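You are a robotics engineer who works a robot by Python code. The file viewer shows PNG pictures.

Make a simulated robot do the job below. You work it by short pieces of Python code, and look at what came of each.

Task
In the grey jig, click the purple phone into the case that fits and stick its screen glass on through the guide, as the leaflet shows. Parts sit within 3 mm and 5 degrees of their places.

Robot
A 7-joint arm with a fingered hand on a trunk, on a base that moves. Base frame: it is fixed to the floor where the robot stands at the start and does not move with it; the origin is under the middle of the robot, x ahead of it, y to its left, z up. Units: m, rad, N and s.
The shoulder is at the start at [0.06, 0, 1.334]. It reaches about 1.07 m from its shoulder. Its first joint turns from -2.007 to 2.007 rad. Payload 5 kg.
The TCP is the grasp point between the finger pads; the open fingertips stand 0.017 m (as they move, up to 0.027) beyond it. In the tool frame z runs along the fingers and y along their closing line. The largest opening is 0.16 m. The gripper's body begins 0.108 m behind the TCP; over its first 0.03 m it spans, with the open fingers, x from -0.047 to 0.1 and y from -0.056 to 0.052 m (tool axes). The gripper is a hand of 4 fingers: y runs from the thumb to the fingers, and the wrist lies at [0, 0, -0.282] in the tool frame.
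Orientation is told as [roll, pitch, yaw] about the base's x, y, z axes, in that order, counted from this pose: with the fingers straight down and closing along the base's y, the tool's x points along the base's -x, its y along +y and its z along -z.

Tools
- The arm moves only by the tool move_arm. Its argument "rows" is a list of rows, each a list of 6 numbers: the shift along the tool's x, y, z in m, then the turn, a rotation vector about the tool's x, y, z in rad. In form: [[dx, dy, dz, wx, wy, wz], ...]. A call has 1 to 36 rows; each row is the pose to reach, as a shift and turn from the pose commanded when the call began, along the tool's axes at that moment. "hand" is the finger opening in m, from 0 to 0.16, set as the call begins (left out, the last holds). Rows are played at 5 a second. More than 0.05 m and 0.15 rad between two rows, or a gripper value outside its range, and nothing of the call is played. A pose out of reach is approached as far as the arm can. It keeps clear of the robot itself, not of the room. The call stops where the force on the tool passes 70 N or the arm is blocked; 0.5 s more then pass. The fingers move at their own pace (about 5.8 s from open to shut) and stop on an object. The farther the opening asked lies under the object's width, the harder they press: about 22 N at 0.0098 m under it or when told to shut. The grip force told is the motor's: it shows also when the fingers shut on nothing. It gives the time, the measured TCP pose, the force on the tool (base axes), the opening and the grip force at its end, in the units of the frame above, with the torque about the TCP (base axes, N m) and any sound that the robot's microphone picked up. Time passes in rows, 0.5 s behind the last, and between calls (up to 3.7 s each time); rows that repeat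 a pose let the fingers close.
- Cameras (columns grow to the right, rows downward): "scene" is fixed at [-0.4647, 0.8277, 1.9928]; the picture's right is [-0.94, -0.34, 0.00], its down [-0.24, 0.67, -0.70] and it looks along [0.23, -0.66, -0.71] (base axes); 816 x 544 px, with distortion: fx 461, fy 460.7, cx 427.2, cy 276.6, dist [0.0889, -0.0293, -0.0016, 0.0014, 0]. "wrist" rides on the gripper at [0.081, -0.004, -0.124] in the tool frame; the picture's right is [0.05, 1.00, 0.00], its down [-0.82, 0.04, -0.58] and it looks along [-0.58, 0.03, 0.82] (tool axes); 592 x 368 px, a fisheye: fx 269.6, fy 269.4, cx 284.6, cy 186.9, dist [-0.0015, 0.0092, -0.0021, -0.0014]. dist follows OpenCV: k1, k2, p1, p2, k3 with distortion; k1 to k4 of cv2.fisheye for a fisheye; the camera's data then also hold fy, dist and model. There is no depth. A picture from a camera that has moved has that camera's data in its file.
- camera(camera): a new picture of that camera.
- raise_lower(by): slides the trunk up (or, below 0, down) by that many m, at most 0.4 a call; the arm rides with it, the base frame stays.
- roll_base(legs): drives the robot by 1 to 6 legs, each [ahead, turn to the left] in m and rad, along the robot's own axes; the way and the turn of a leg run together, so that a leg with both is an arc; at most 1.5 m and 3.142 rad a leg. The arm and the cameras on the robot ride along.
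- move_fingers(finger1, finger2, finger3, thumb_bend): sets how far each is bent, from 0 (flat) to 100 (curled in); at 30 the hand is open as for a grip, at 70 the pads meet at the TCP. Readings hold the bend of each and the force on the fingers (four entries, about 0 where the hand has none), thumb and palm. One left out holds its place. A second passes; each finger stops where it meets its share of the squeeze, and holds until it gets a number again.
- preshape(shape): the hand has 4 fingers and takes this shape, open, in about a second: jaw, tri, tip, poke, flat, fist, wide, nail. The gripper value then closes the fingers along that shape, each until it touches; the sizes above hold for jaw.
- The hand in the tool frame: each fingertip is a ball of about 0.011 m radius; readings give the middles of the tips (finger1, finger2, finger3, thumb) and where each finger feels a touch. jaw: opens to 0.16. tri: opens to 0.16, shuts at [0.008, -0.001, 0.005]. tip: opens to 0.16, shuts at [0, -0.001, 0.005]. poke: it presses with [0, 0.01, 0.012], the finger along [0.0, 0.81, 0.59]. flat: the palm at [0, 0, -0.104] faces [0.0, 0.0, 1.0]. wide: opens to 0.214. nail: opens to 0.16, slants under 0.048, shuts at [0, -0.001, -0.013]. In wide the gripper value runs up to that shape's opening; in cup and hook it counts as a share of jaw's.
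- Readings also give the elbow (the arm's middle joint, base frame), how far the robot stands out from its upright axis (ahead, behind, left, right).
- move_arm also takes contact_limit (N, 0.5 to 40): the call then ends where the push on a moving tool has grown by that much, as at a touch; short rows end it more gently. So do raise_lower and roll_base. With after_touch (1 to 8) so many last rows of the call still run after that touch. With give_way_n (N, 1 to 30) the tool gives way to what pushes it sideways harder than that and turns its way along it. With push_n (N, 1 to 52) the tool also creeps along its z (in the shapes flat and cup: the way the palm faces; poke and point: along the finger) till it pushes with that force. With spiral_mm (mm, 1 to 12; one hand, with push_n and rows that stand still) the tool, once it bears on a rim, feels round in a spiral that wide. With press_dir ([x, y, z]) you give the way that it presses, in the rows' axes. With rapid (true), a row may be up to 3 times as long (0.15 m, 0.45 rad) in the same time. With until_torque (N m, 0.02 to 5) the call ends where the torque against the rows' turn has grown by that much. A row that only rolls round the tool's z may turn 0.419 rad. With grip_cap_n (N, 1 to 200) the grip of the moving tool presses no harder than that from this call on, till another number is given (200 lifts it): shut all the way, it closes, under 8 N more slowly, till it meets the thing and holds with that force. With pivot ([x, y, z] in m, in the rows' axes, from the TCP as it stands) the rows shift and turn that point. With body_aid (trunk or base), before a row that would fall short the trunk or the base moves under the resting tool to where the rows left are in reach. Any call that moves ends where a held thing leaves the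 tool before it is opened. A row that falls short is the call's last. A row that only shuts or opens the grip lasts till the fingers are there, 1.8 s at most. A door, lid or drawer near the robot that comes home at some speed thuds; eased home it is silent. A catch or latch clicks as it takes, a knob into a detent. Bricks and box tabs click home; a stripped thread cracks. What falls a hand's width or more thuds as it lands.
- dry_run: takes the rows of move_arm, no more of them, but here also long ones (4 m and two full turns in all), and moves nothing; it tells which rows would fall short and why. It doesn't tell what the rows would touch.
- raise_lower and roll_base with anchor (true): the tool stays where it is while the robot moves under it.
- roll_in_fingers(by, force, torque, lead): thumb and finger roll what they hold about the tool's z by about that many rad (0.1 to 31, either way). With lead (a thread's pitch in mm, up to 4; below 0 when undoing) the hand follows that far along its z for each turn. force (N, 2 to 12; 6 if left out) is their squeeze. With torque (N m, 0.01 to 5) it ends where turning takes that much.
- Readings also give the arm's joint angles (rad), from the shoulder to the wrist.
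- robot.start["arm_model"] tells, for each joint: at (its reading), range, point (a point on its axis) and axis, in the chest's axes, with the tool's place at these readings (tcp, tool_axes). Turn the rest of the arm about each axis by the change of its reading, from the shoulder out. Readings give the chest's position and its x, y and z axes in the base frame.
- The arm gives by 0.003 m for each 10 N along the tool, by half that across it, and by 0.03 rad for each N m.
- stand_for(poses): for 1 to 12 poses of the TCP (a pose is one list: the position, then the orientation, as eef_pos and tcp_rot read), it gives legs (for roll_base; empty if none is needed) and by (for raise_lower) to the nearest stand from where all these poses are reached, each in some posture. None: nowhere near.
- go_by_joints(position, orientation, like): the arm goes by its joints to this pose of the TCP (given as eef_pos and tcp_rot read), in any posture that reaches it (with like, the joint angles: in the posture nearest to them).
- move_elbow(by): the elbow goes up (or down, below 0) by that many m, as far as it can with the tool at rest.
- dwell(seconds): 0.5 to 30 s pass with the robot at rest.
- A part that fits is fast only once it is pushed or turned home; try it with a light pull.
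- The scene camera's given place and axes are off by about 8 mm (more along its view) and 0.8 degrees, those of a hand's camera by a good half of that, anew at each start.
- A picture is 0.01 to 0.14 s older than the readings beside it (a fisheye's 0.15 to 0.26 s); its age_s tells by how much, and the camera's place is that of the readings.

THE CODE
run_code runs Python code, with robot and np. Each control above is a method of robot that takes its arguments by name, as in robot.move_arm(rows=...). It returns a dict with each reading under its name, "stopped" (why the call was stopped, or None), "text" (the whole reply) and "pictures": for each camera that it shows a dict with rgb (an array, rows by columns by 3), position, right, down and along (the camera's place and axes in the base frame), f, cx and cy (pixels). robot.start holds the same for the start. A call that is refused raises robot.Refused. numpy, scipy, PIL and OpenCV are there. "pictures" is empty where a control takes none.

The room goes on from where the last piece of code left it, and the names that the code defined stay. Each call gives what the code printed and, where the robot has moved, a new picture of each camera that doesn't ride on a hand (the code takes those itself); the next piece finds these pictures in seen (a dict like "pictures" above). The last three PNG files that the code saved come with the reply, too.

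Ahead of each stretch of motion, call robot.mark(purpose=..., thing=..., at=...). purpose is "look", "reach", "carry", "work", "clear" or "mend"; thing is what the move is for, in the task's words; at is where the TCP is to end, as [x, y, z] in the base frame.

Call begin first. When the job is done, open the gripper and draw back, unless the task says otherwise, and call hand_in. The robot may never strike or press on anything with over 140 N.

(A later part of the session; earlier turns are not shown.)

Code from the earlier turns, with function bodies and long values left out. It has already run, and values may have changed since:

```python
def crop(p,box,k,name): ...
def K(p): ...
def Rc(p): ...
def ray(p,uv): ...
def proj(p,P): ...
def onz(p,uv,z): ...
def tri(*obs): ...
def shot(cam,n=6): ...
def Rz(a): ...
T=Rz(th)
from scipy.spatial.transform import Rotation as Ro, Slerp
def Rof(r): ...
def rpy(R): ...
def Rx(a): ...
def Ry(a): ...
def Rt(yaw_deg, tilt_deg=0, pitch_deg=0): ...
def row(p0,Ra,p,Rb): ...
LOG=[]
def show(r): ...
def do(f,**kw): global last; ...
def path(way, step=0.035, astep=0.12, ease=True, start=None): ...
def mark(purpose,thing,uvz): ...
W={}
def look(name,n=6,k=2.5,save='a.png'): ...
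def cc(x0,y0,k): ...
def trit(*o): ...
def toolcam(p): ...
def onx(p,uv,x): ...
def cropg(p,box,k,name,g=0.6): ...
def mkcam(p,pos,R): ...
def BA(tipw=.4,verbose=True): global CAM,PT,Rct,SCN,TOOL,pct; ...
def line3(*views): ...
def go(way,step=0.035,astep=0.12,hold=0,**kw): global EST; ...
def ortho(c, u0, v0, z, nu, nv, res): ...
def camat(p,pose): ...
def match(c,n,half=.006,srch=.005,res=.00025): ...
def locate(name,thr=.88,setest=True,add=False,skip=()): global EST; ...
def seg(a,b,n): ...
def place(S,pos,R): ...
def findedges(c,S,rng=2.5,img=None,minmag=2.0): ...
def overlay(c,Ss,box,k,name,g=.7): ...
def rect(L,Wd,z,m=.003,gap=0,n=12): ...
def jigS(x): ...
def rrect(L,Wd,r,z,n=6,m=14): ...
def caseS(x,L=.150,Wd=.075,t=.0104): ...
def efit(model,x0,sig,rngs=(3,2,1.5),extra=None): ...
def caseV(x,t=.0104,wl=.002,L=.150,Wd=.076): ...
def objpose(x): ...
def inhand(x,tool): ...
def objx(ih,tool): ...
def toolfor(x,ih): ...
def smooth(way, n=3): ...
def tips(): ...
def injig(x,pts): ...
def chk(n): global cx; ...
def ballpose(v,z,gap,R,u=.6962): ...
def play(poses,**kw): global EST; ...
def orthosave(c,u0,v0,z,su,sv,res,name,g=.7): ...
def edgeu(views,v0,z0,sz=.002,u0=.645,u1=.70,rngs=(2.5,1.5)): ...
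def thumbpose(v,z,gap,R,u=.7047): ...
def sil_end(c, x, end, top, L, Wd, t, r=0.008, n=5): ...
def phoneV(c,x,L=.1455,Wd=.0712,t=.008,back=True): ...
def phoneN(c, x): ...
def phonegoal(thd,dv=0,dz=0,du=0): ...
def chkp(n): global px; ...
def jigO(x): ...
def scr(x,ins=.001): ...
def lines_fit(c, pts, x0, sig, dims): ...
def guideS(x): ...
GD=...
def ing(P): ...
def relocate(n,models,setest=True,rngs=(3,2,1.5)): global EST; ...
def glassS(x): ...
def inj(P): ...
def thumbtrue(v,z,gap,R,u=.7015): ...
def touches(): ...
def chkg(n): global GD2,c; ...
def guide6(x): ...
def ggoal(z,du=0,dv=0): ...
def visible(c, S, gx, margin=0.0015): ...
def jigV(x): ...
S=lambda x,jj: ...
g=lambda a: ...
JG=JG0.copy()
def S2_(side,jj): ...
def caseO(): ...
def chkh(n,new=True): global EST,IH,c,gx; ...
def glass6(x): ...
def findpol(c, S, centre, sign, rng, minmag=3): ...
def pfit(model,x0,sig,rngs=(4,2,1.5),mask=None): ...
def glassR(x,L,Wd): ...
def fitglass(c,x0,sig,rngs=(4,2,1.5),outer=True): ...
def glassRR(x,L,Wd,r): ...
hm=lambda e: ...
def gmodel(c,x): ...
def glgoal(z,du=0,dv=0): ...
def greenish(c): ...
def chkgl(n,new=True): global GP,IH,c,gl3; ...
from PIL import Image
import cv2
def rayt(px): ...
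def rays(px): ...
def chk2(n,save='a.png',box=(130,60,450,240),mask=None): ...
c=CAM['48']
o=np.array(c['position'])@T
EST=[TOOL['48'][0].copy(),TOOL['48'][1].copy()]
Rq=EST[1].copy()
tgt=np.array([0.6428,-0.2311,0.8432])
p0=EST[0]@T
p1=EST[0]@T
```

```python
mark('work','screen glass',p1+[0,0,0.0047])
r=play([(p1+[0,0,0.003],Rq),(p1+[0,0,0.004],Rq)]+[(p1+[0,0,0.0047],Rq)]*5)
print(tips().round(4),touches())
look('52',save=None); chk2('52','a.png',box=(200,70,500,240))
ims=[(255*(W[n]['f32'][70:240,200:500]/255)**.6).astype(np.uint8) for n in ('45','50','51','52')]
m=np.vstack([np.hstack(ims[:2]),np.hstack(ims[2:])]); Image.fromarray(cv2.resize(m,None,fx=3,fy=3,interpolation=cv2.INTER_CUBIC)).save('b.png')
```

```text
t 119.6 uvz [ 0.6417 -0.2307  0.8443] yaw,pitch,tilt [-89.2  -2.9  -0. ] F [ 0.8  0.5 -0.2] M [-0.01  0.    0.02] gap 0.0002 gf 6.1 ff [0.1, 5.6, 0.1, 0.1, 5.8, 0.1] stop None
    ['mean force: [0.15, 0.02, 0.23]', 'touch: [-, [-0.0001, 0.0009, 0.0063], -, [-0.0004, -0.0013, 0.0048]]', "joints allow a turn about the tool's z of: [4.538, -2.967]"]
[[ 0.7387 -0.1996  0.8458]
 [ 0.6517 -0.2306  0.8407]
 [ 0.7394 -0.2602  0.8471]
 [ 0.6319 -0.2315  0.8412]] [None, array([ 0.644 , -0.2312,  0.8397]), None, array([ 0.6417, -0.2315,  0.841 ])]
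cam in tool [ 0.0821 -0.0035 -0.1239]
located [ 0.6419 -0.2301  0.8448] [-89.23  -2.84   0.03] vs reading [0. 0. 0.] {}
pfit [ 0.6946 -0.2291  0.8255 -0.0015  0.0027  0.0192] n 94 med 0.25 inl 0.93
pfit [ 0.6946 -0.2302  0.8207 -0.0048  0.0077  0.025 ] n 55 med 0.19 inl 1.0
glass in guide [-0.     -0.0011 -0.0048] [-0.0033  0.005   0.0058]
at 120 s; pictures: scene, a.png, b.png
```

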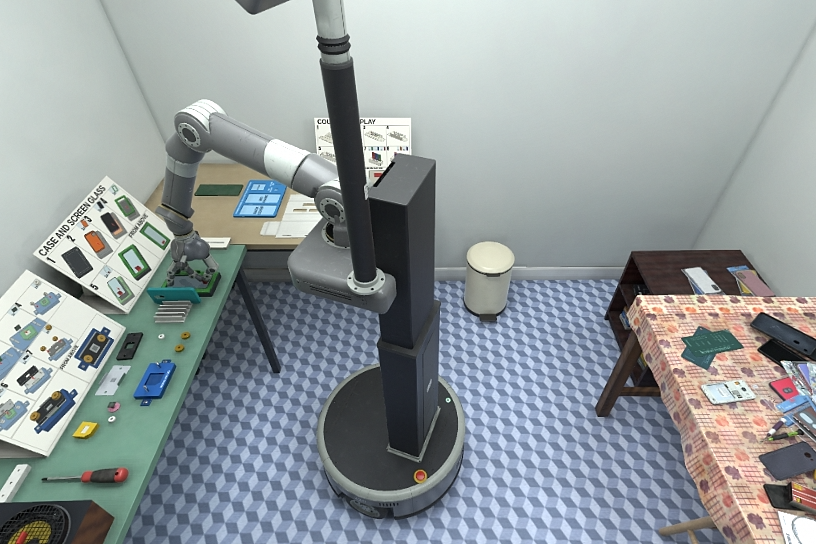

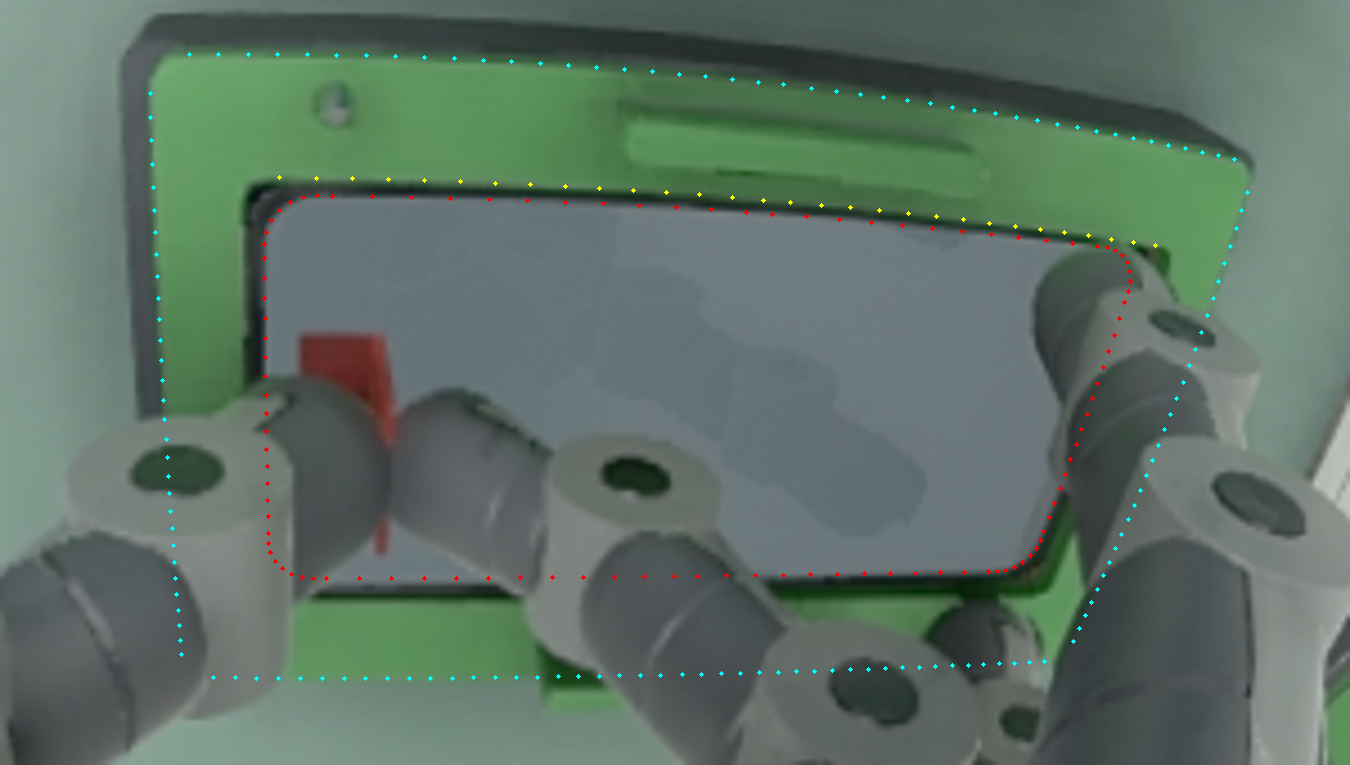

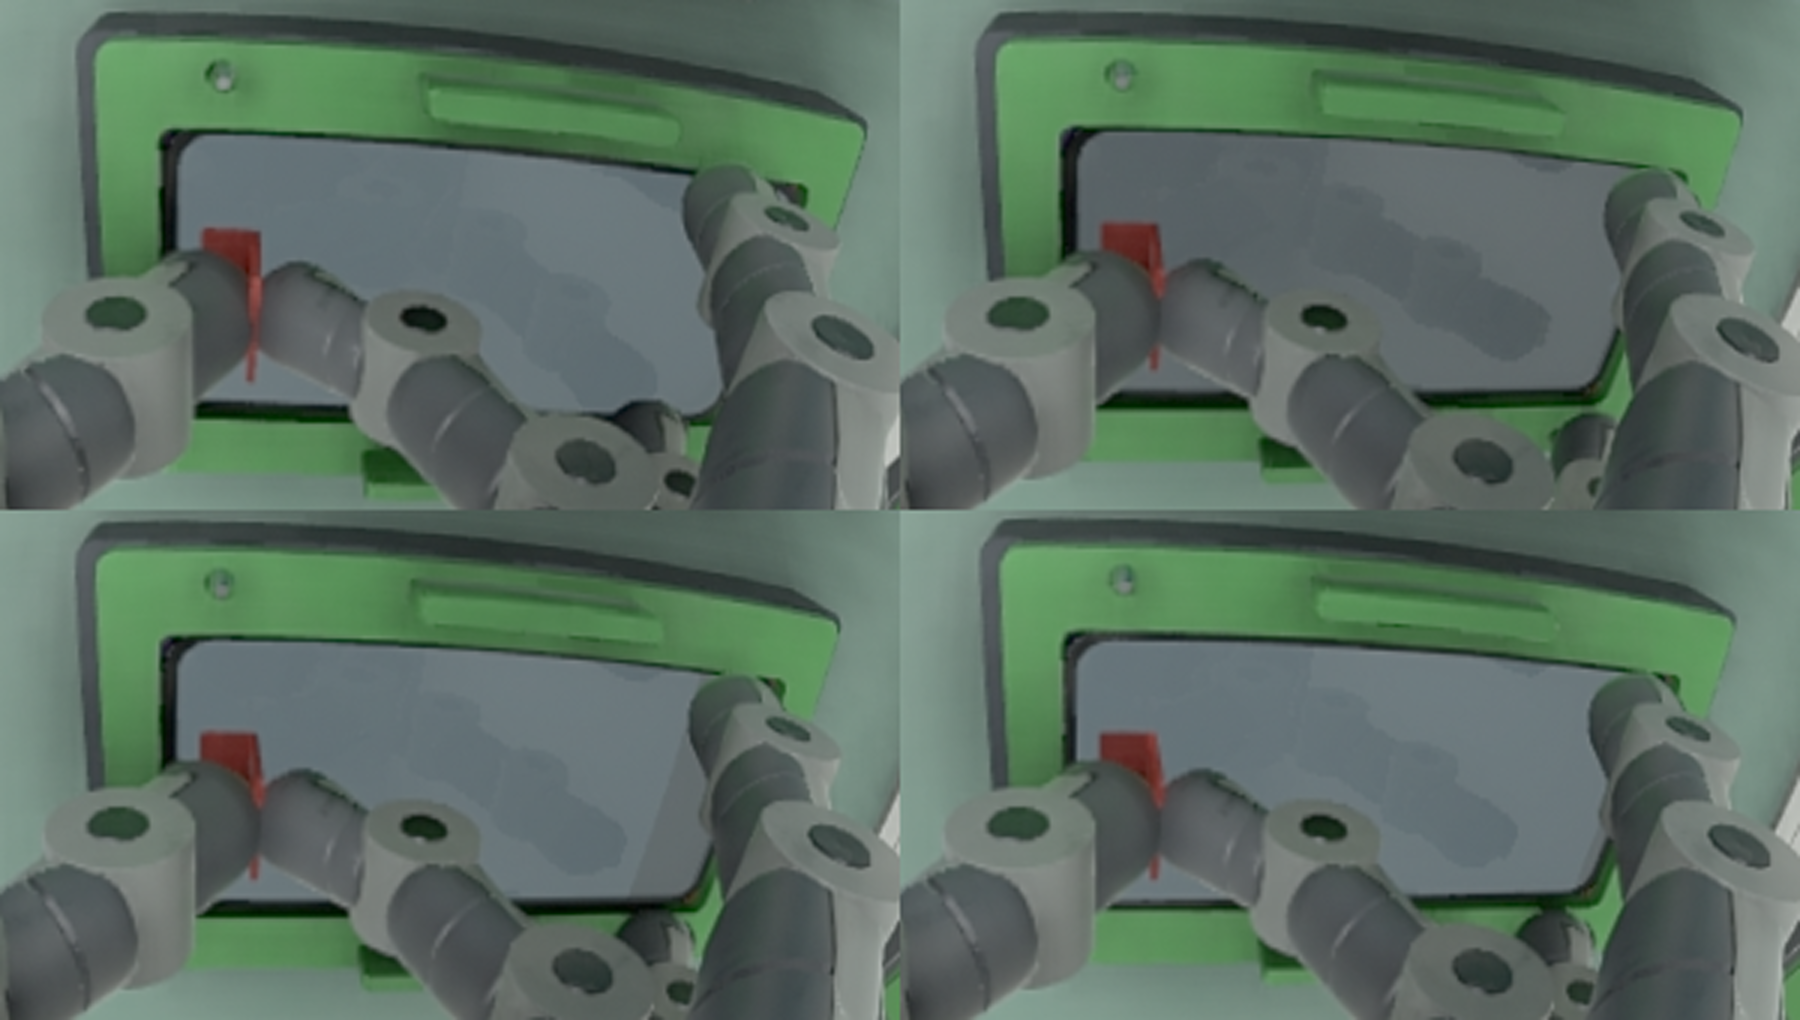

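```python
for n in W: 
    if 'r' in W[n]: print(n,W[n]['r']['time_s'],(np.array(W[n]['r']['eef_pos'])@T).round(3),end=' | ')
print()
for q in LOG:
    if 55<q['time_s']<66 or 'heard' in q['text']: print(q['time_s'],(np.array(q['eef_pos'])@T).round(4),q['contact_force'],[l for l in q['text'].split('\n') if 'heard' in l or 'touch' in l])
ns=[n for n in W if 'r' in W[n] and 54<W[n]['r']['time_s']<101][:20]
print(ns)
ims=[W[n]['rgb'].copy() for n in ns]
for im,n in zip(ims,ns): cv2.putText(im,n,(10,30),0,1,(255,255,0),2)
while len(ims)%4: ims.append(np.zeros_like(ims[0]))
m=np.vstack([np.hstack(ims[i:i+4]) for i in range(0,len(ims),4)]); Image.fromarray(m).save('a.png')
```

```text
0 0.0 [ 0.253 -0.448  1.035] | 1 3.5 [ 0.671 -0.292  0.93 ] | 2 4.9 [ 0.699 -0.19   0.941] | 3 9.4 [ 0.705 -0.066  0.926] | 4 10.8 [ 0.698 -0.071  0.902] | 5 13.9 [ 0.703 -0.073  0.88 ] | 6 16.1 [ 0.701 -0.077  0.968] | 7 19.1 [ 0.696 -0.217  0.88 ] | 8 20.9 [ 0.699 -0.218  0.867] | 9 22.0 [ 0.696 -0.217  0.865] | 10 23.3 [ 0.695 -0.217  0.864] | 11 24.3 [ 0.696 -0.215  0.868] | 12 25.4 [ 0.695 -0.218  0.866] | 13 26.5 [ 0.696 -0.218  0.865] | 14 27.5 [ 0.695 -0.22   0.866] | 15 29.5 [ 0.696 -0.231  0.871] | 16 33.6 [ 0.697 -0.24   0.842] | 17 37.6 [ 0.702 -0.106  0.897] | 18 39.6 [ 0.703 -0.104  0.872] | 19 42.1 [ 0.704 -0.106  0.87 ] | 20 44.6 [ 0.702 -0.111  0.961] | 21 47.7 [ 0.696 -0.232  0.885] | 22 48.9 [ 0.694 -0.23   0.874] | 23 50.5 [ 0.693 -0.232  0.867] | 24 52.4 [ 0.695 -0.237  0.878] | 25 56.1 [ 0.696 -0.244  0.842] | 26 58.0 [ 0.694 -0.247  0.84 ] | 27 61.7 [ 0.696 -0.293  0.836] | 28 63.8 [ 0.696 -0.351  0.837] | 29 65.5 [ 0.699 -0.355  0.832] | 30 67.3 [ 0.698 -0.353  0.825] | 31 68.5 [ 0.697 -0.352  0.822] | 32 71.7 [ 0.696 -0.35   0.863] | 33 73.8 [ 0.697 -0.23   0.856] | 34 75.1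 [ 0.695 -0.225  0.85 ] | 35 75.9 [ 0.693 -0.23   0.852] | 36 77.8 [ 0.694 -0.23   0.841] | 37 81.3 [ 0.687 -0.261  0.904] | 38 87.7 [ 0.649 -0.457  0.864] | 39 91.2 [ 0.648 -0.458  0.832] | 40 92.7 [ 0.646 -0.46   0.831] | 41 95.2 [ 0.646 -0.455  0.878] | 42 99.2 [ 0.643 -0.23   0.849] | 43 100.4 [ 0.643 -0.232  0.844] | 44 101.9 [ 0.642 -0.232  0.838] | z0 101.9 [ 0.642 -0.232  0.838] | 45 103.1 [ 0.642 -0.231  0.838] | 46 106.5 [ 0.697 -0.231  0.846] | 47 110.5 [ 0.698 -0.229  0.838] | 48 112.5 [ 0.643 -0.231  0.858] | 49 114.2 [ 0.643 -0.232  0.842] | 50 116.5 [ 0.642 -0.231  0.841] | 51 118.1 [ 0.642 -0.231  0.842] | 52 119.6 [ 0.642 -0.231  0.844] | 
56.1 [ 0.6959 -0.2445  0.8425] [-1.0, 1.0, 0.0] []
58.0 [ 0.6943 -0.2467  0.8403] [-0.1, 0.7, 3.5] ['touch: [[0.0319, 0.0648, 0.0171], -, -, -]']
59.7 [ 0.6959 -0.292   0.8392] [-0.3, -0.4, 1.4] ['touch: [[0.0238, 0.0637, 0.0191], [-0.0045, 0.0641, 0.0181], -, -]']
61.7 [ 0.6956 -0.2927  0.8361] [-2.5, -2.6, 19.4] ['touch: [[0.0318, 0.0637, 0.0179], [0.0005, 0.0635, 0.0182], [-0.0291, 0.0645, 0.0175], -]', 'heard: snap']
63.8 [ 0.6962 -0.3506  0.8371] [0.9, 0.1, -0.4] []
65.5 [ 0.6991 -0.3551  0.8315] [-0.6, 2.0, 0.3] ['touch: [-, -, -, [0.0078, -0.0686, 0.0145]]']
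['25', '26', '27', '28', '29', '30', '31', '32', '33', '34', '35', '36', '37', '38', '39', '40', '41', '42', '43']
at 120 s; pictures: none, as the robot has not moved
```

```python
cropg(W['27'],(280,30,520,270),5,'a.png',.6)
cropg(W['36'],(170,30,420,280),5,'b.png',.5)
cropg(W['37'],(150,20,450,240),5,'c.png',.5)
```

```text
at 120 s; pictures: a.png, b.png, c.png
```

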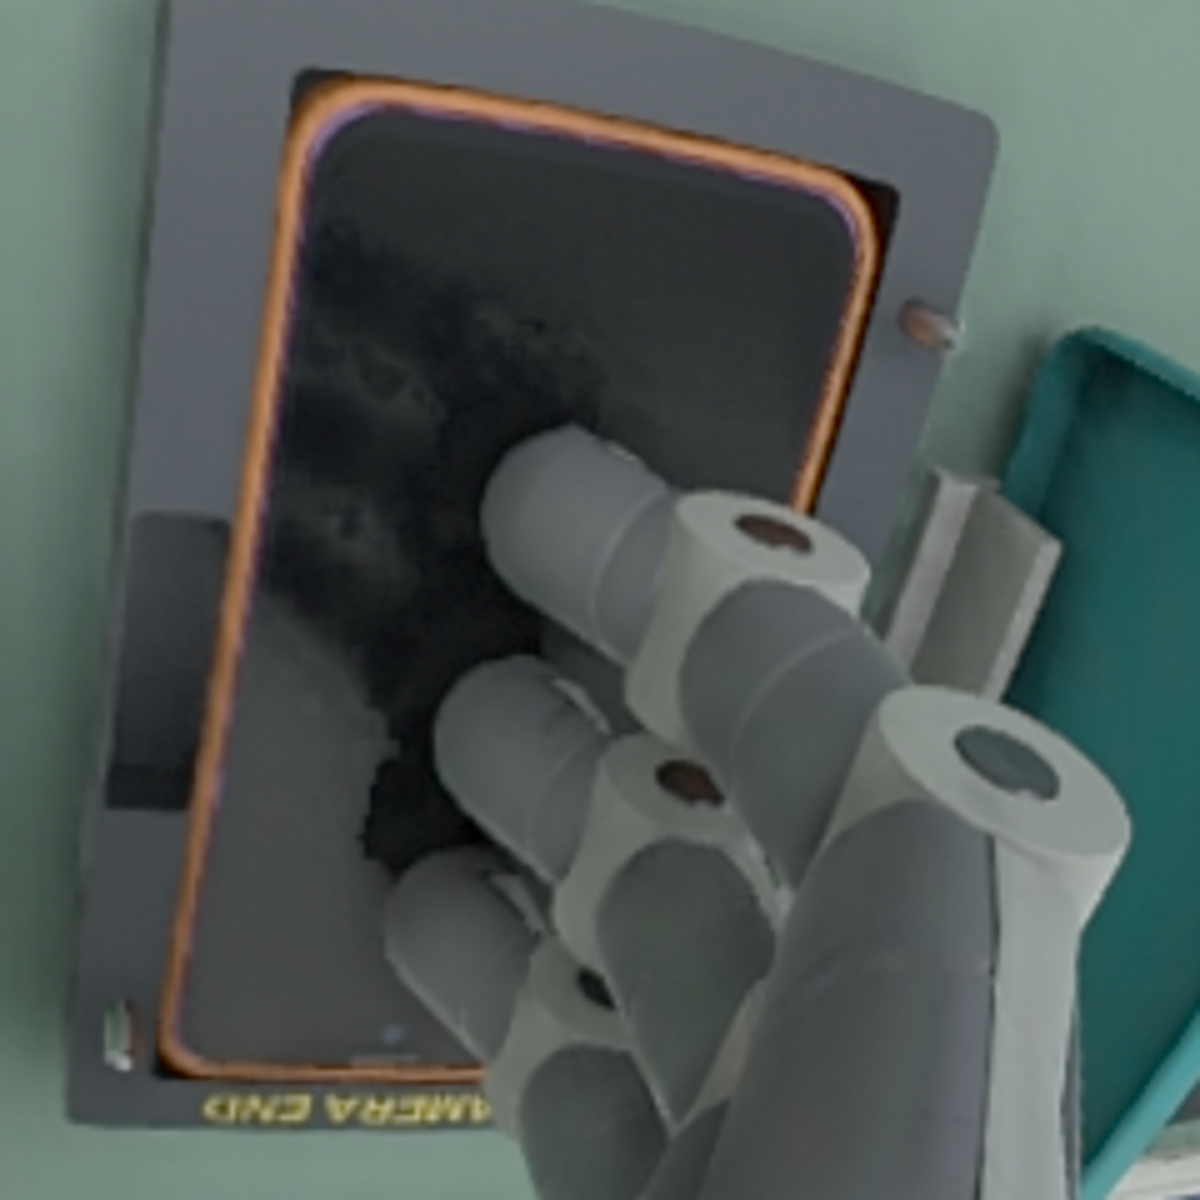

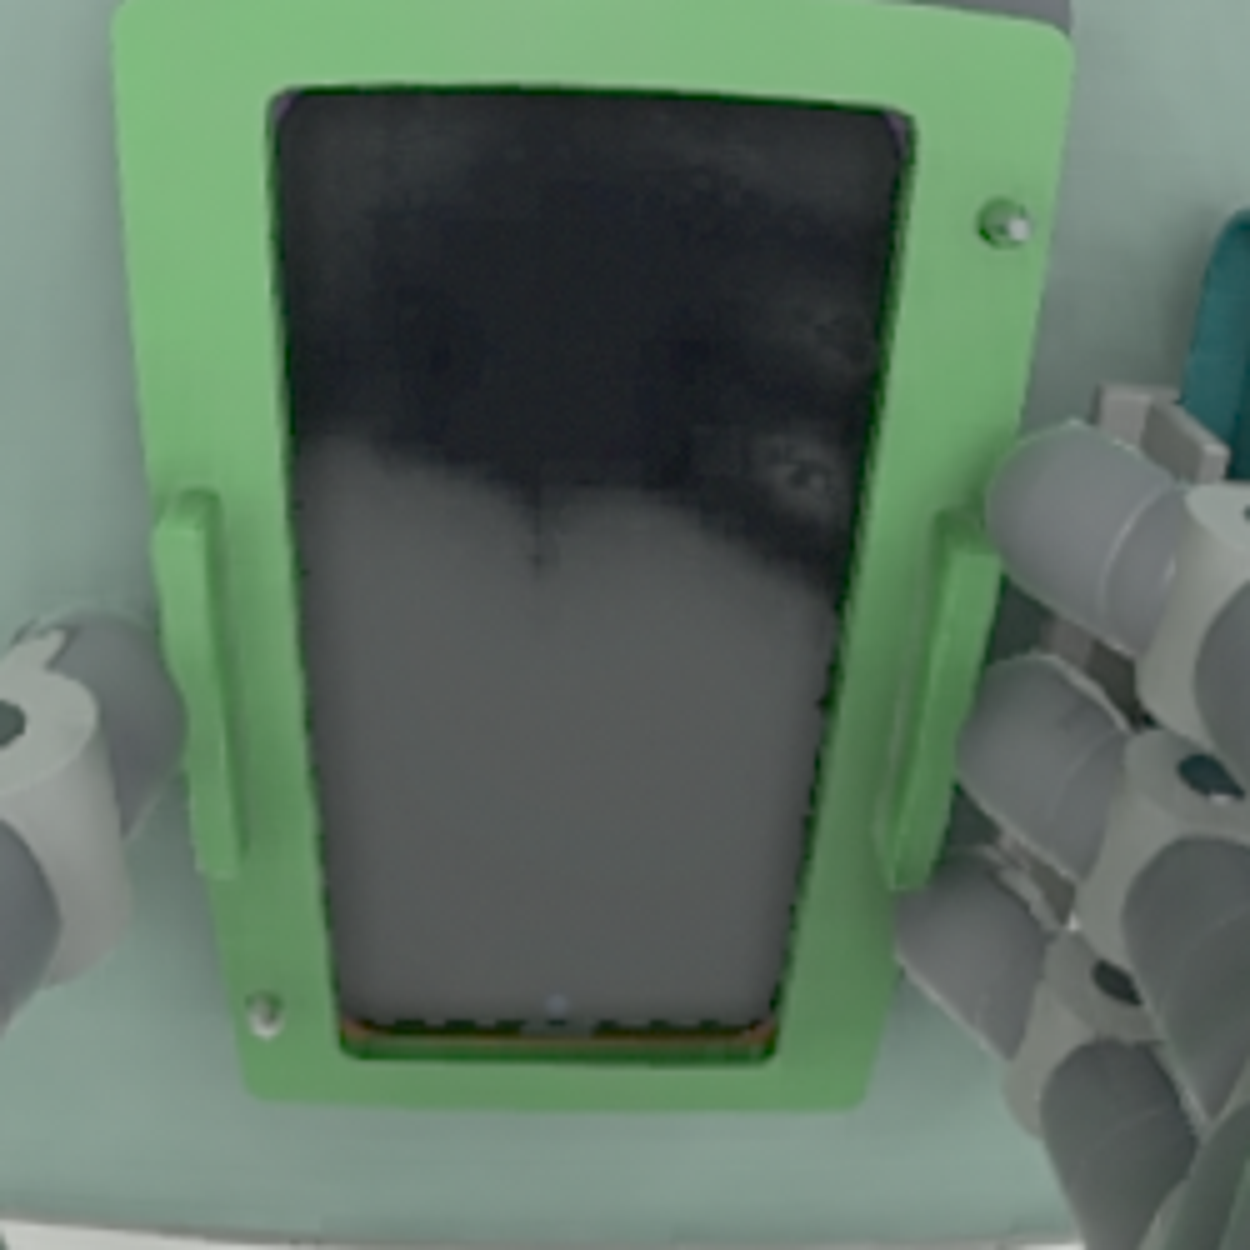

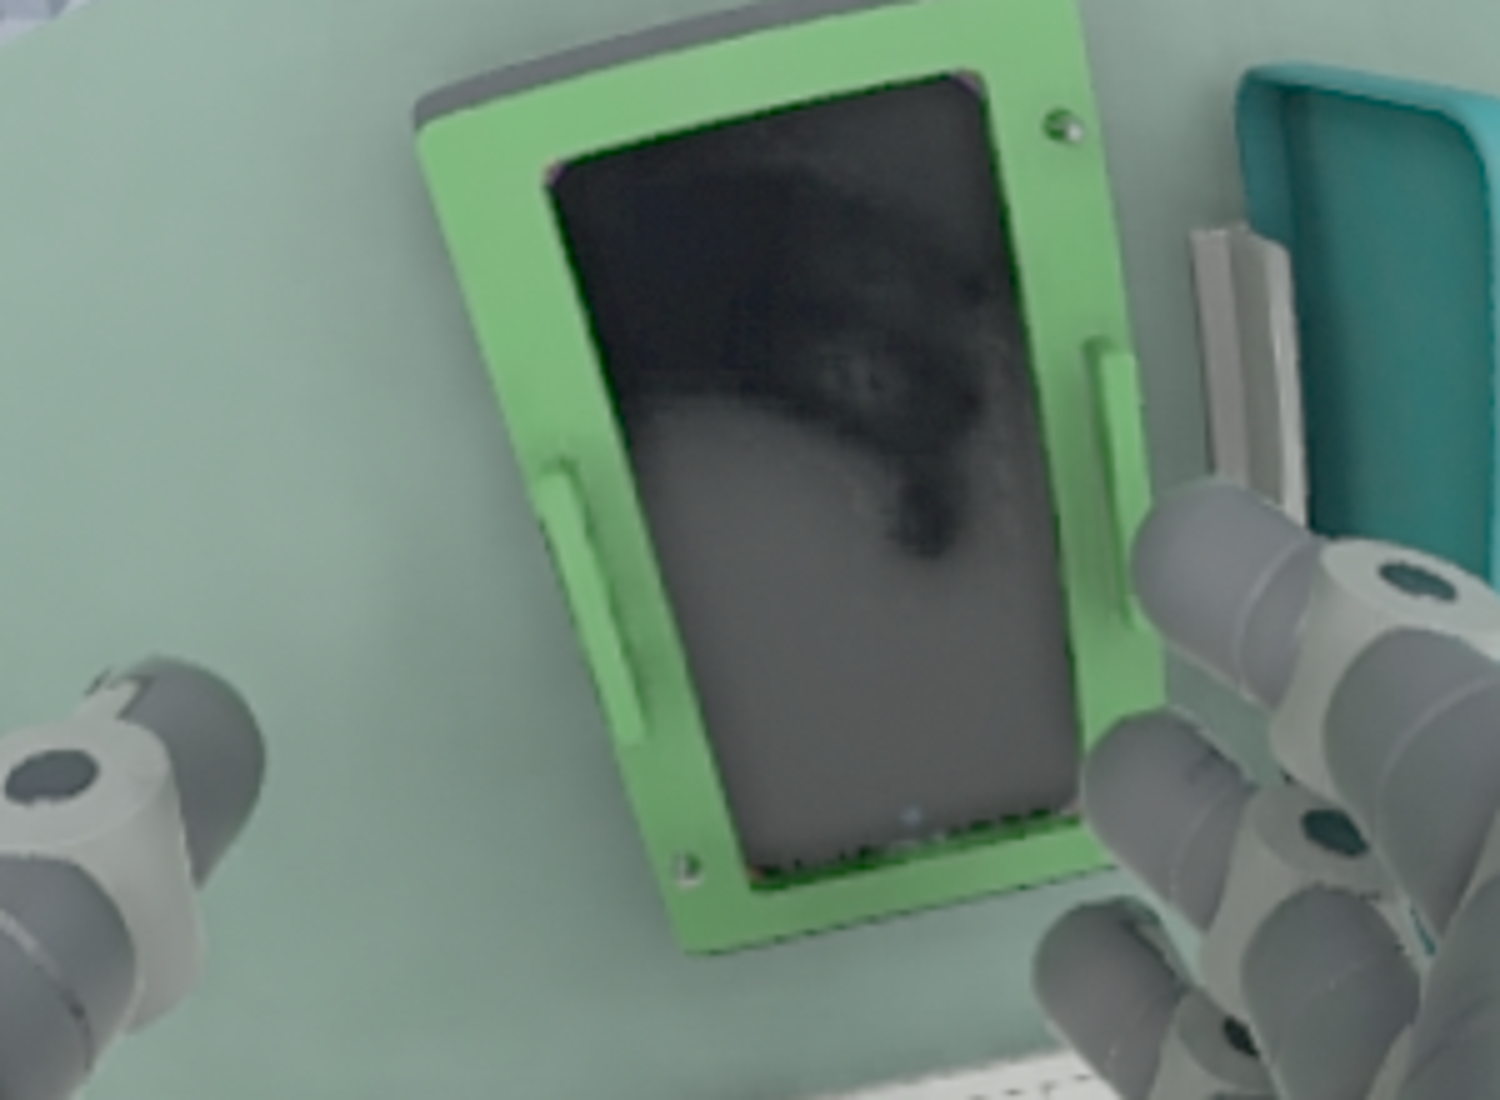

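```python
p2=EST[0]@T
tgt=p2+[0,0.0002,0.005]; Rl=Rt(-89.25,0.03,-5.5)
mark('mend','screen glass',tgt)
r=go([(tgt,Rl)],step=0.0015,hold=1,grip_cap_n=8)
look('53',save=None)
def chk3(n,dz,save='a.png',box=(200,70,500,240),pit=0):
    c=locate(n,skip=list(PT),setest=False); cg=greenish(c)
    def gm(x):
        R=Rz(x[5])@Ry(x[4])@Rx(x[3]); w=rect(GD[4],GD[5],0,.005,n=20); w=w[(w[:,1]>.034)]
        return [(cg,place(rect(GD[6],GD[7],0,.005,n=30),x[:3],R),-1),(cg,place(w,x[:3],R),1)]
    GP=pfit(gm,np.r_[JG[:3]+[-.002,0,.0045],0,0,JG[3]],[.002,.002,.002,.003,.003,.01],rngs=(4,3,2,1.5),mask=hm)
    g=pfit(lambda x:gmodel(c,x)[1:],GP+[0,0,-.0048+dz,0,pit,0],[.002,.002,.004,.02,.04,.02],rngs=(3,2,1.5),mask=hm)
    p,R=objpose(GP);pg,Rg=objpose(g)
    rel=R.T@(pg-p);rr=Ro.from_matrix(R.T@Rg).as_rotvec();print('glass in guide',rel,rr)
    if save: overlay(c,[gmodel(c,g)[1][1],gm(GP)[0][1],gm(GP)[1][1]],box,4.5,save,.6)
    return rel,rr
chk3('50',0,None);chk3('52',.002,None,pit=.026);chk3('53',.007)
```

```text
t 120.9 uvz [ 0.6421 -0.2301  0.8505] yaw,pitch,tilt [-89.2  -5.3  -0. ] F [0.3 0.6 0. ] M [ 0.    0.01 -0.01] gap 0.0002 gf 7.9 ff [0.0, 7.0, 0.0, 0.1, 7.0, 0.0] stop None
    ['touch: [-, [0.0002, 0.0007, 0.005], -, [-0.0007, -0.0008, 0.0053]]', "joints allow a turn about the tool's z of: [4.538, -3.142]"]
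cam in tool [ 0.0813 -0.0045 -0.123 ]
located [ 0.6422 -0.2305  0.8422] [-89.23  -2.86   0.01] vs reading [0. 0. 0.] {}
pfit [ 0.6945 -0.2295  0.8263 -0.0014  0.0026  0.0192] n 92 med 0.23 inl 0.88
pfit [ 0.6952 -0.2299  0.8218 -0.0045  0.0054  0.0183] n 52 med 0.1 inl 1.0
glass in guide [ 0.0006 -0.0005 -0.0045] [-0.0031  0.0028 -0.0009]
located [ 0.6419 -0.2301  0.8448] [-89.23  -2.84   0.03] vs reading [0. 0. 0.] {}
pfit [ 0.6946 -0.2291  0.8255 -0.0015  0.0027  0.0192] n 94 med 0.25 inl 0.93
pfit [ 0.6946 -0.2296  0.8223 -0.007   0.0308  0.0177] n 55 med 0.12 inl 0.98
glass in guide [-0.     -0.0005 -0.0032] [-0.0055  0.0281 -0.0013]
located [ 0.6419 -0.2299  0.8505] [-89.17  -5.3    0.03] vs reading [0. 0. 0.] {}
pfit [ 0.6947 -0.2292  0.8264 -0.0012  0.0024  0.0175] n 100 med 0.24 inl 0.87
pfit [ 0.6946 -0.2297  0.8274 -0.0083  0.0254  0.0203] n 60 med 0.12 inl 1.0
glass in guide [-0.0001 -0.0006  0.001 ] [-0.0071  0.0229  0.0029]
at 121 s; pictures: scene, a.png
```

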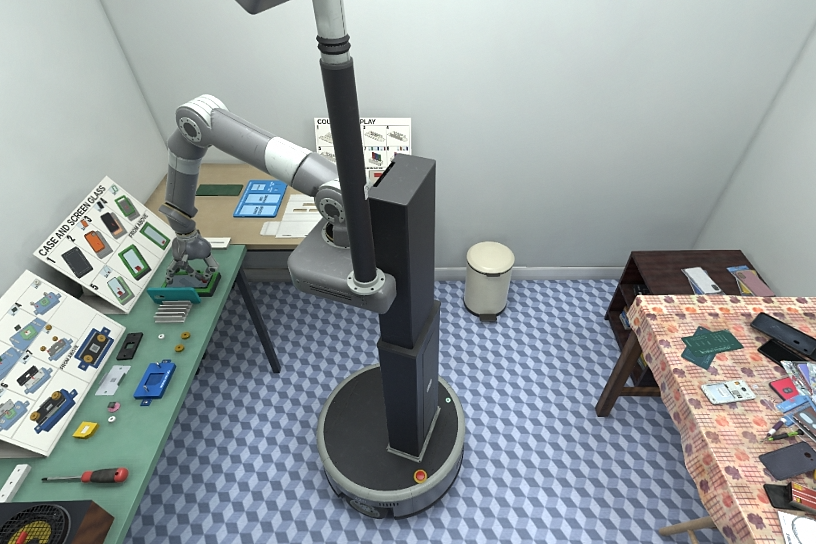

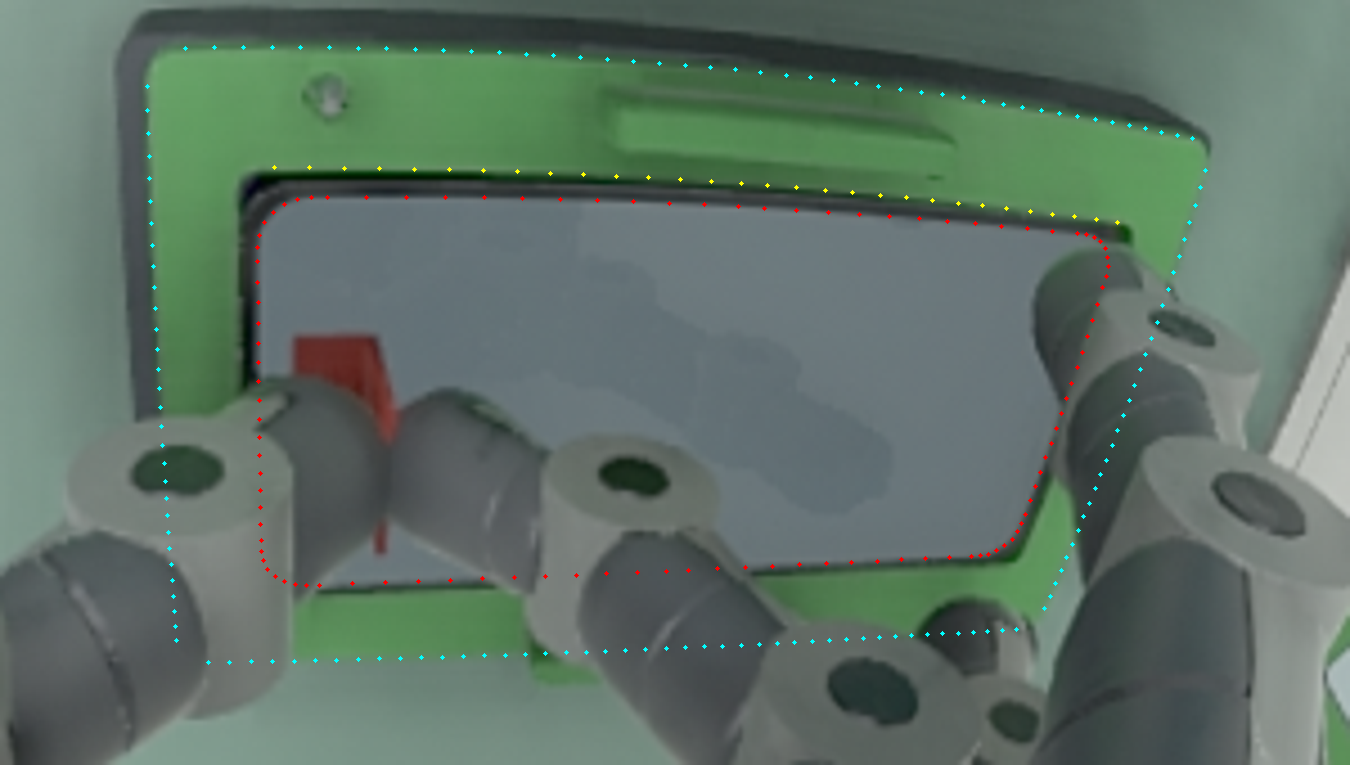

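```python
p3=EST[0]@T
tgt=p3+[0,0.0002,-0.0098]; Rl2=Rt(-89.25,0.03,-4.5)
mark('mend','screen glass',tgt)
r=go([(tgt,Rl2)],step=0.0014,contact_limit=5)
look('54',save=None); chk3('54',0)
```

```text
t 123.0 uvz [ 0.6436 -0.2305  0.8408] yaw,pitch,tilt [-89.1  -4.9   0. ] F [-0.6  0.5  2.6] M [ 0.01 -0.05  0.01] gap 0.0002 gf 8.0 ff [0.0, 7.4, 0.0, 0.0, 7.9, 0.0] stop None
    ['touch: [-, [-0.0007, 0.0002, 0.0056], -, [0.0001, -0.0012, 0.0054]]', "joints allow a turn about the tool's z of: [4.538, -2.967]"]
cam in tool [ 0.0815 -0.0038 -0.1242]
located [ 0.6436 -0.2302  0.8415] [-89.09  -4.82   0.03] vs reading [0. 0. 0.] {}
pfit [ 0.6958 -0.2293  0.8255 -0.0015  0.0028  0.0193] n 93 med 0.25 inl 0.92
pfit [ 0.6965 -0.2297  0.8208  0.0008  0.003   0.019 ] n 56 med 0.12 inl 1.0
glass in guide [ 0.0007 -0.0004 -0.0047] [ 0.0023  0.0002 -0.0003]
at 123 s; pictures: scene, a.png
```

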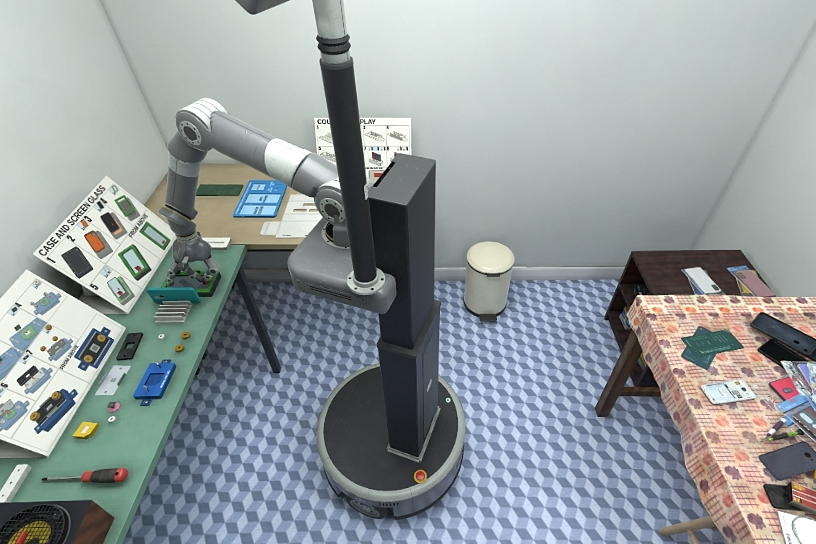

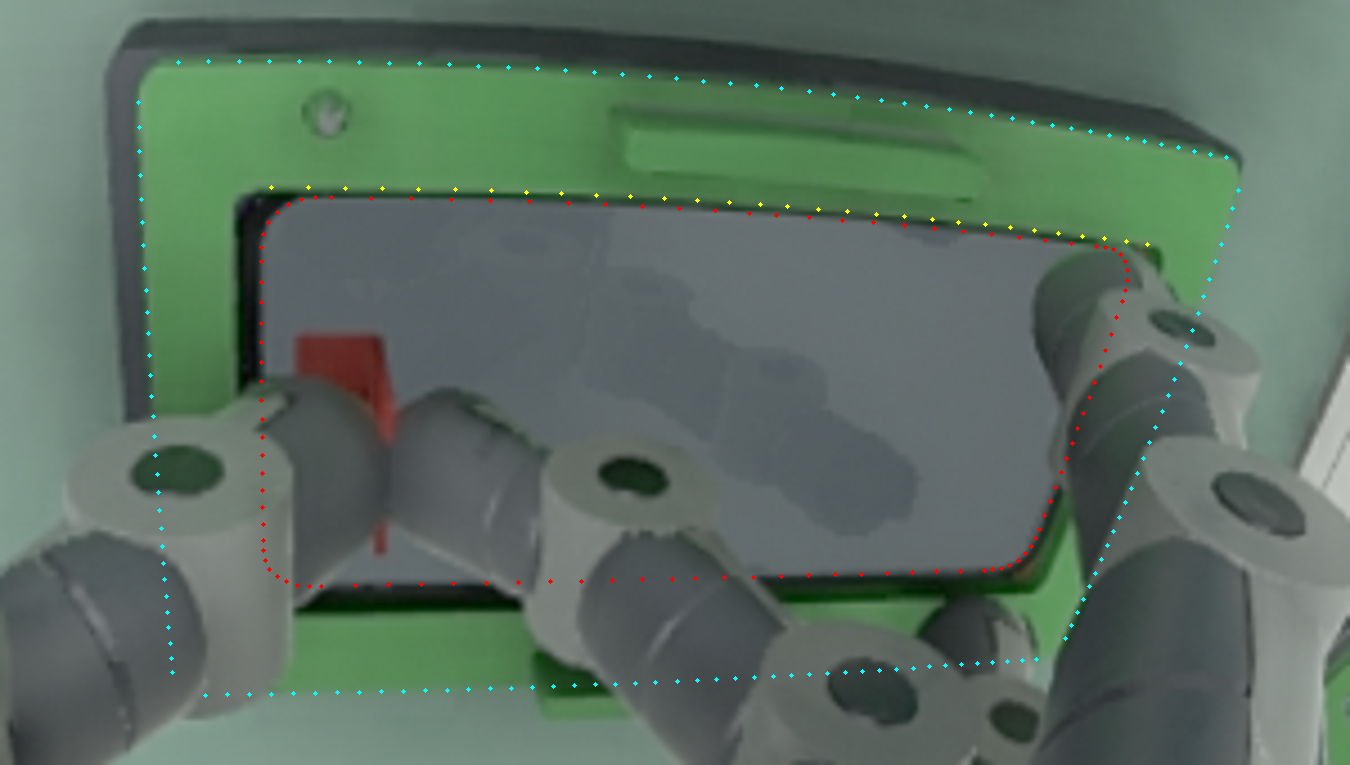

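```python
p4=EST[0]@T; d=np.array([-0.0008,0.0003,0])
mark('work','screen glass',p4+d+[0,0,-0.003])
r=play([(p4+d+[0,0,0.0007],Rl2),(p4+d+[0,0,0.0002],Rl2),(p4+d+[0,0,-0.0012],Rl2),(p4+d+[0,0,-0.0026],Rl2)]+[(p4+d+[0,0,-0.004],Rl2)]*3)
print(tips().round(4),touches())
look('55',save=None); chk3('55',0)
```

```text
t 124.4 uvz [ 0.6418 -0.2313  0.8397] yaw,pitch,tilt [-89.1  -4.5   0.1] F [0.6 0.3 8.3] M [-0.02 -0.05 -0.02] gap 0.0002 gf 8.6 ff [0.0, 9.7, 0.1, 0.0, 9.6, 0.0] stop None
    ['mean force: [-0.67, 0.17, 8.54]', 'touch: [-, [-0.0005, 0.0011, 0.0049], -, [0.0004, -0.0012, 0.0045]]', "joints allow a turn about the tool's z of: [4.538, -3.142]"]
[[ 0.7379 -0.1988  0.8396]
 [ 0.6504 -0.2302  0.8315]
 [ 0.7373 -0.2595  0.84  ]
 [ 0.6316 -0.2303  0.8335]] [None, array([ 0.6435, -0.2309,  0.8323]), None, array([ 0.6412, -0.23  ,  0.8325])]
cam in tool [ 0.0829 -0.0038 -0.1237]
located [ 0.6418 -0.2304  0.8402] [-89.18  -4.5    0.03] vs reading [0. 0. 0.] {}
pfit [ 0.6947 -0.2295  0.8249 -0.0016  0.003   0.0195] n 93 med 0.24 inl 0.82
pfit [ 0.695  -0.23    0.82   -0.0031  0.0039  0.0191] n 54 med 0.15 inl 1.0
glass in guide [ 0.0003 -0.0005 -0.0049] [-0.0016  0.0009 -0.0003]
at 124 s; pictures: scene, a.png
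```

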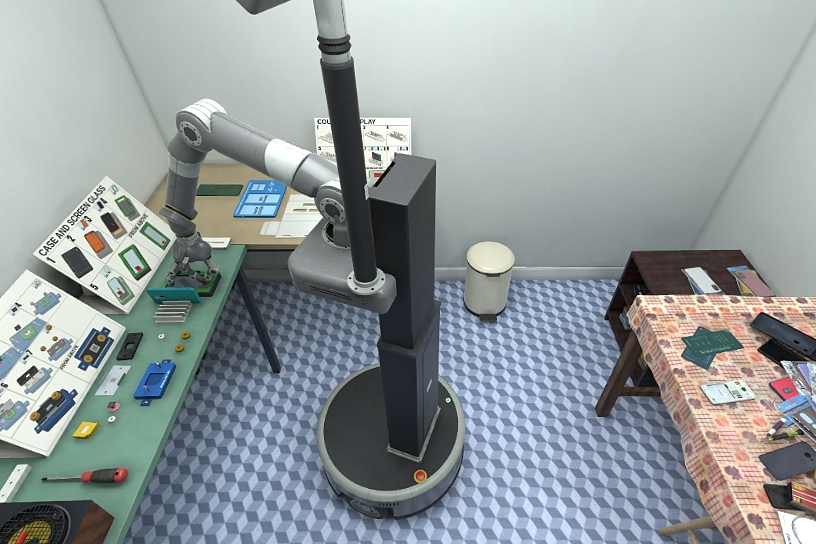

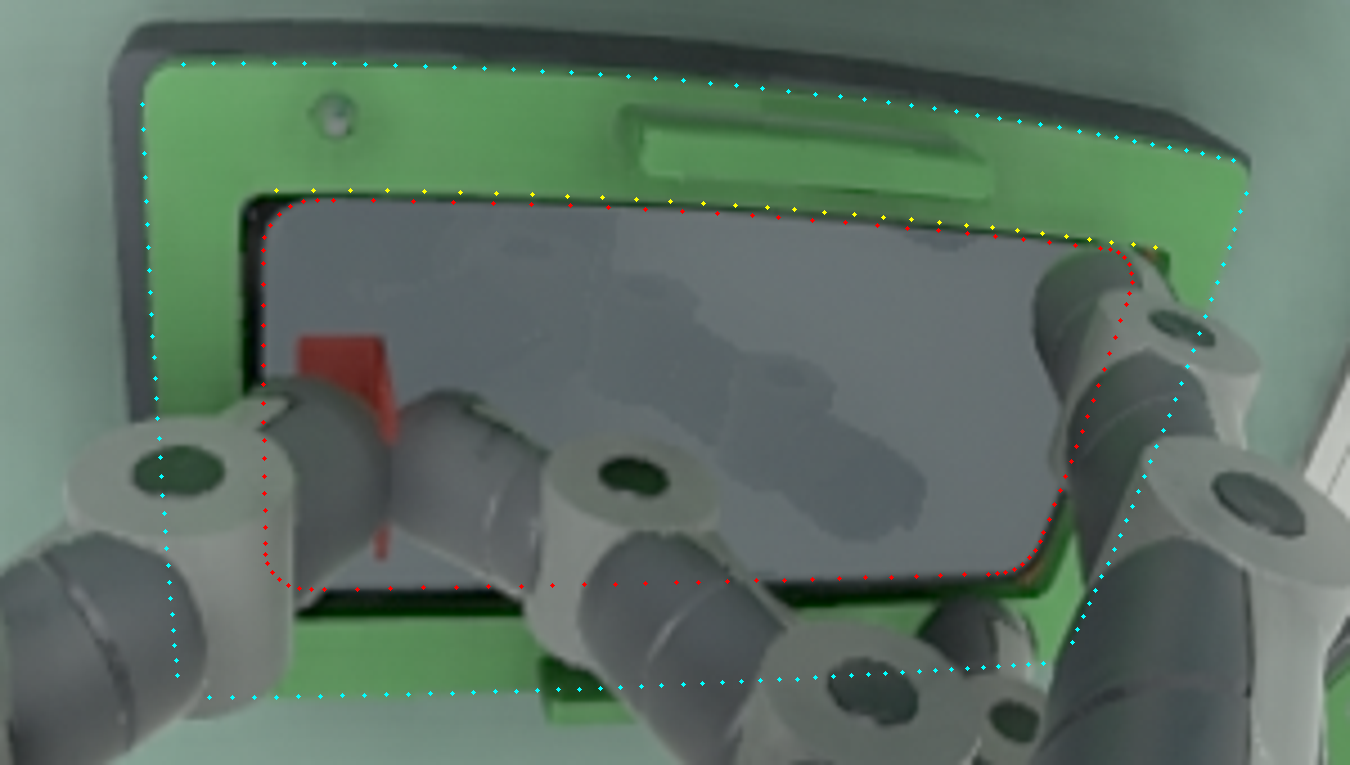

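```python
p0=EST[0]@T+[0,0,0.003]; Rn=EST[1].copy()
Rm=Rt(-89.1,0,0.7)
end=np.array([0.700,-0.2295,0.845])
mark('reach','screen glass',end)
poses=[(p0+[0.0,0,0.0],Rn),(p0+[0.0003,0,0.0008],Rn),(p0+[0.0006,0,0.0022],Rn),(p0+[0.0006,0,0.008],Rn),
       (p0+[0.0006,0,0.016],Rt(-89.1,0,-4)),(p0+[0.002,0.0002,0.024],Rt(-89.1,0,-3.2)),(p0+[0.009,0.0002,0.028],Rt(-89.1,0,-2.3)),
       (p0+[0.023,0.0003,0.029],Rt(-89.1,0,-1.4)),(p0+[0.039,0.0004,0.026],Rt(-89.1,0,-0.5)),(p0+[0.051,0.0004,0.019],Rt(-89.1,0,0.3)),(end+[-0.001,0,0.005],Rm),(end,Rm)]
r=play(poses,hand=0.009,grip_cap_n=200)
print(tips().round(4))
tgt=np.array([0.700,-0.2295,0.835])
mark('work','screen glass',tgt)
r=go([(tgt,Rm)],step=0.0018,contact_limit=5)
r=do(robot.move_arm,rows=[[0]*6]*12,push_n=28)
EST=[np.array(r['eef_pos']),Rof(r)]
print(r['fingertips'],touches())
look('56',save=None); chk3('56',0,box=(130,60,450,240))
```

```text
t 127.3 uvz [ 0.6998 -0.229   0.8448] yaw,pitch,tilt [-88.9   0.7  -0.4] F [-0.2  0.2  1.7] M [ 0.   -0.02  0.01] gap 0.0083 gf 0.1 ff [0.0, 0.1, 0.0, 0.0, 0.1, 0.0] stop None
    ["joints allow a turn about the tool's z of: [4.189, -2.793]"]
[[ 0.8246 -0.1978  0.8586]
 [ 0.7152 -0.2293  0.8379]
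 [ 0.826  -0.2574  0.8589]
 [ 0.6845 -0.2297  0.842 ]]
t 129.4 uvz [ 0.6987 -0.229   0.8377] yaw,pitch,tilt [-88.9   0.7  -0.4] F [0.3 0.6 2.1] M [ 0.01  0.05 -0.01] gap 0.0084 gf 0.0 ff [0.0, 0.1, 0.1, 0.1, 2.0, 0.0] stop stopped in row 7: the force on the tool changed by as much as was asked; the commanded pose now lies on the row's line, as far along as the tool got
    ['touch: [-, -, -, [0.0051, -0.019, 0.019]]', "joints allow a turn about the tool's z of: [4.189, -2.793]", "stopped in row 7: the force on the tool changed by as much as was asked; the commanded pose now lies on the row's line, as far along as the tool got"]
t 132.3 uvz [ 0.6987 -0.229   0.8373] yaw,pitch,tilt [-88.9   1.   -0.4] F [-2.1  1.4 29.5] M [ 0.12  0.38 -0.06] gap 0.0084 gf 0.1 ff [0.0, 7.4, 0.1, 0.0, 21.6, 0.0] stop None
    ['mean force: [-4.18, -0.35, 25.49]', 'touch: [-, [0.0023, 0.0125, 0.0178], -, [0.0025, -0.0182, 0.0188]]', "joints allow a turn about the tool's z of: [4.189, -2.793]"]
[[0.0303, 0.1238, -0.0151], [-0.0001, 0.0154, 0.0057], [-0.0299, 0.1254, -0.0154], [-0.0001, -0.0172, 0.0051]] [None, array([ 0.7109, -0.2266,  0.8193]), None, array([ 0.6802, -0.227 ,  0.8188])]
cam in tool [ 0.0814 -0.0033 -0.123 ]
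located [ 0.6991 -0.2288  0.8374] [-88.87   0.96  -0.35] vs reading [0. 0. 0.] {}
pfit [ 0.6949 -0.2293  0.8254 -0.002  -0.0001  0.0199] n 120 med 0.13 inl 0.86
pfit [ 0.6955 -0.2299  0.8204 -0.0057  0.0008  0.02  ] n 67 med 0.13 inl 1.0
glass in guide [ 0.0006 -0.0006 -0.005 ] [-0.0037  0.0008  0.    ]
at 132 s; pictures: scene, a.png
```

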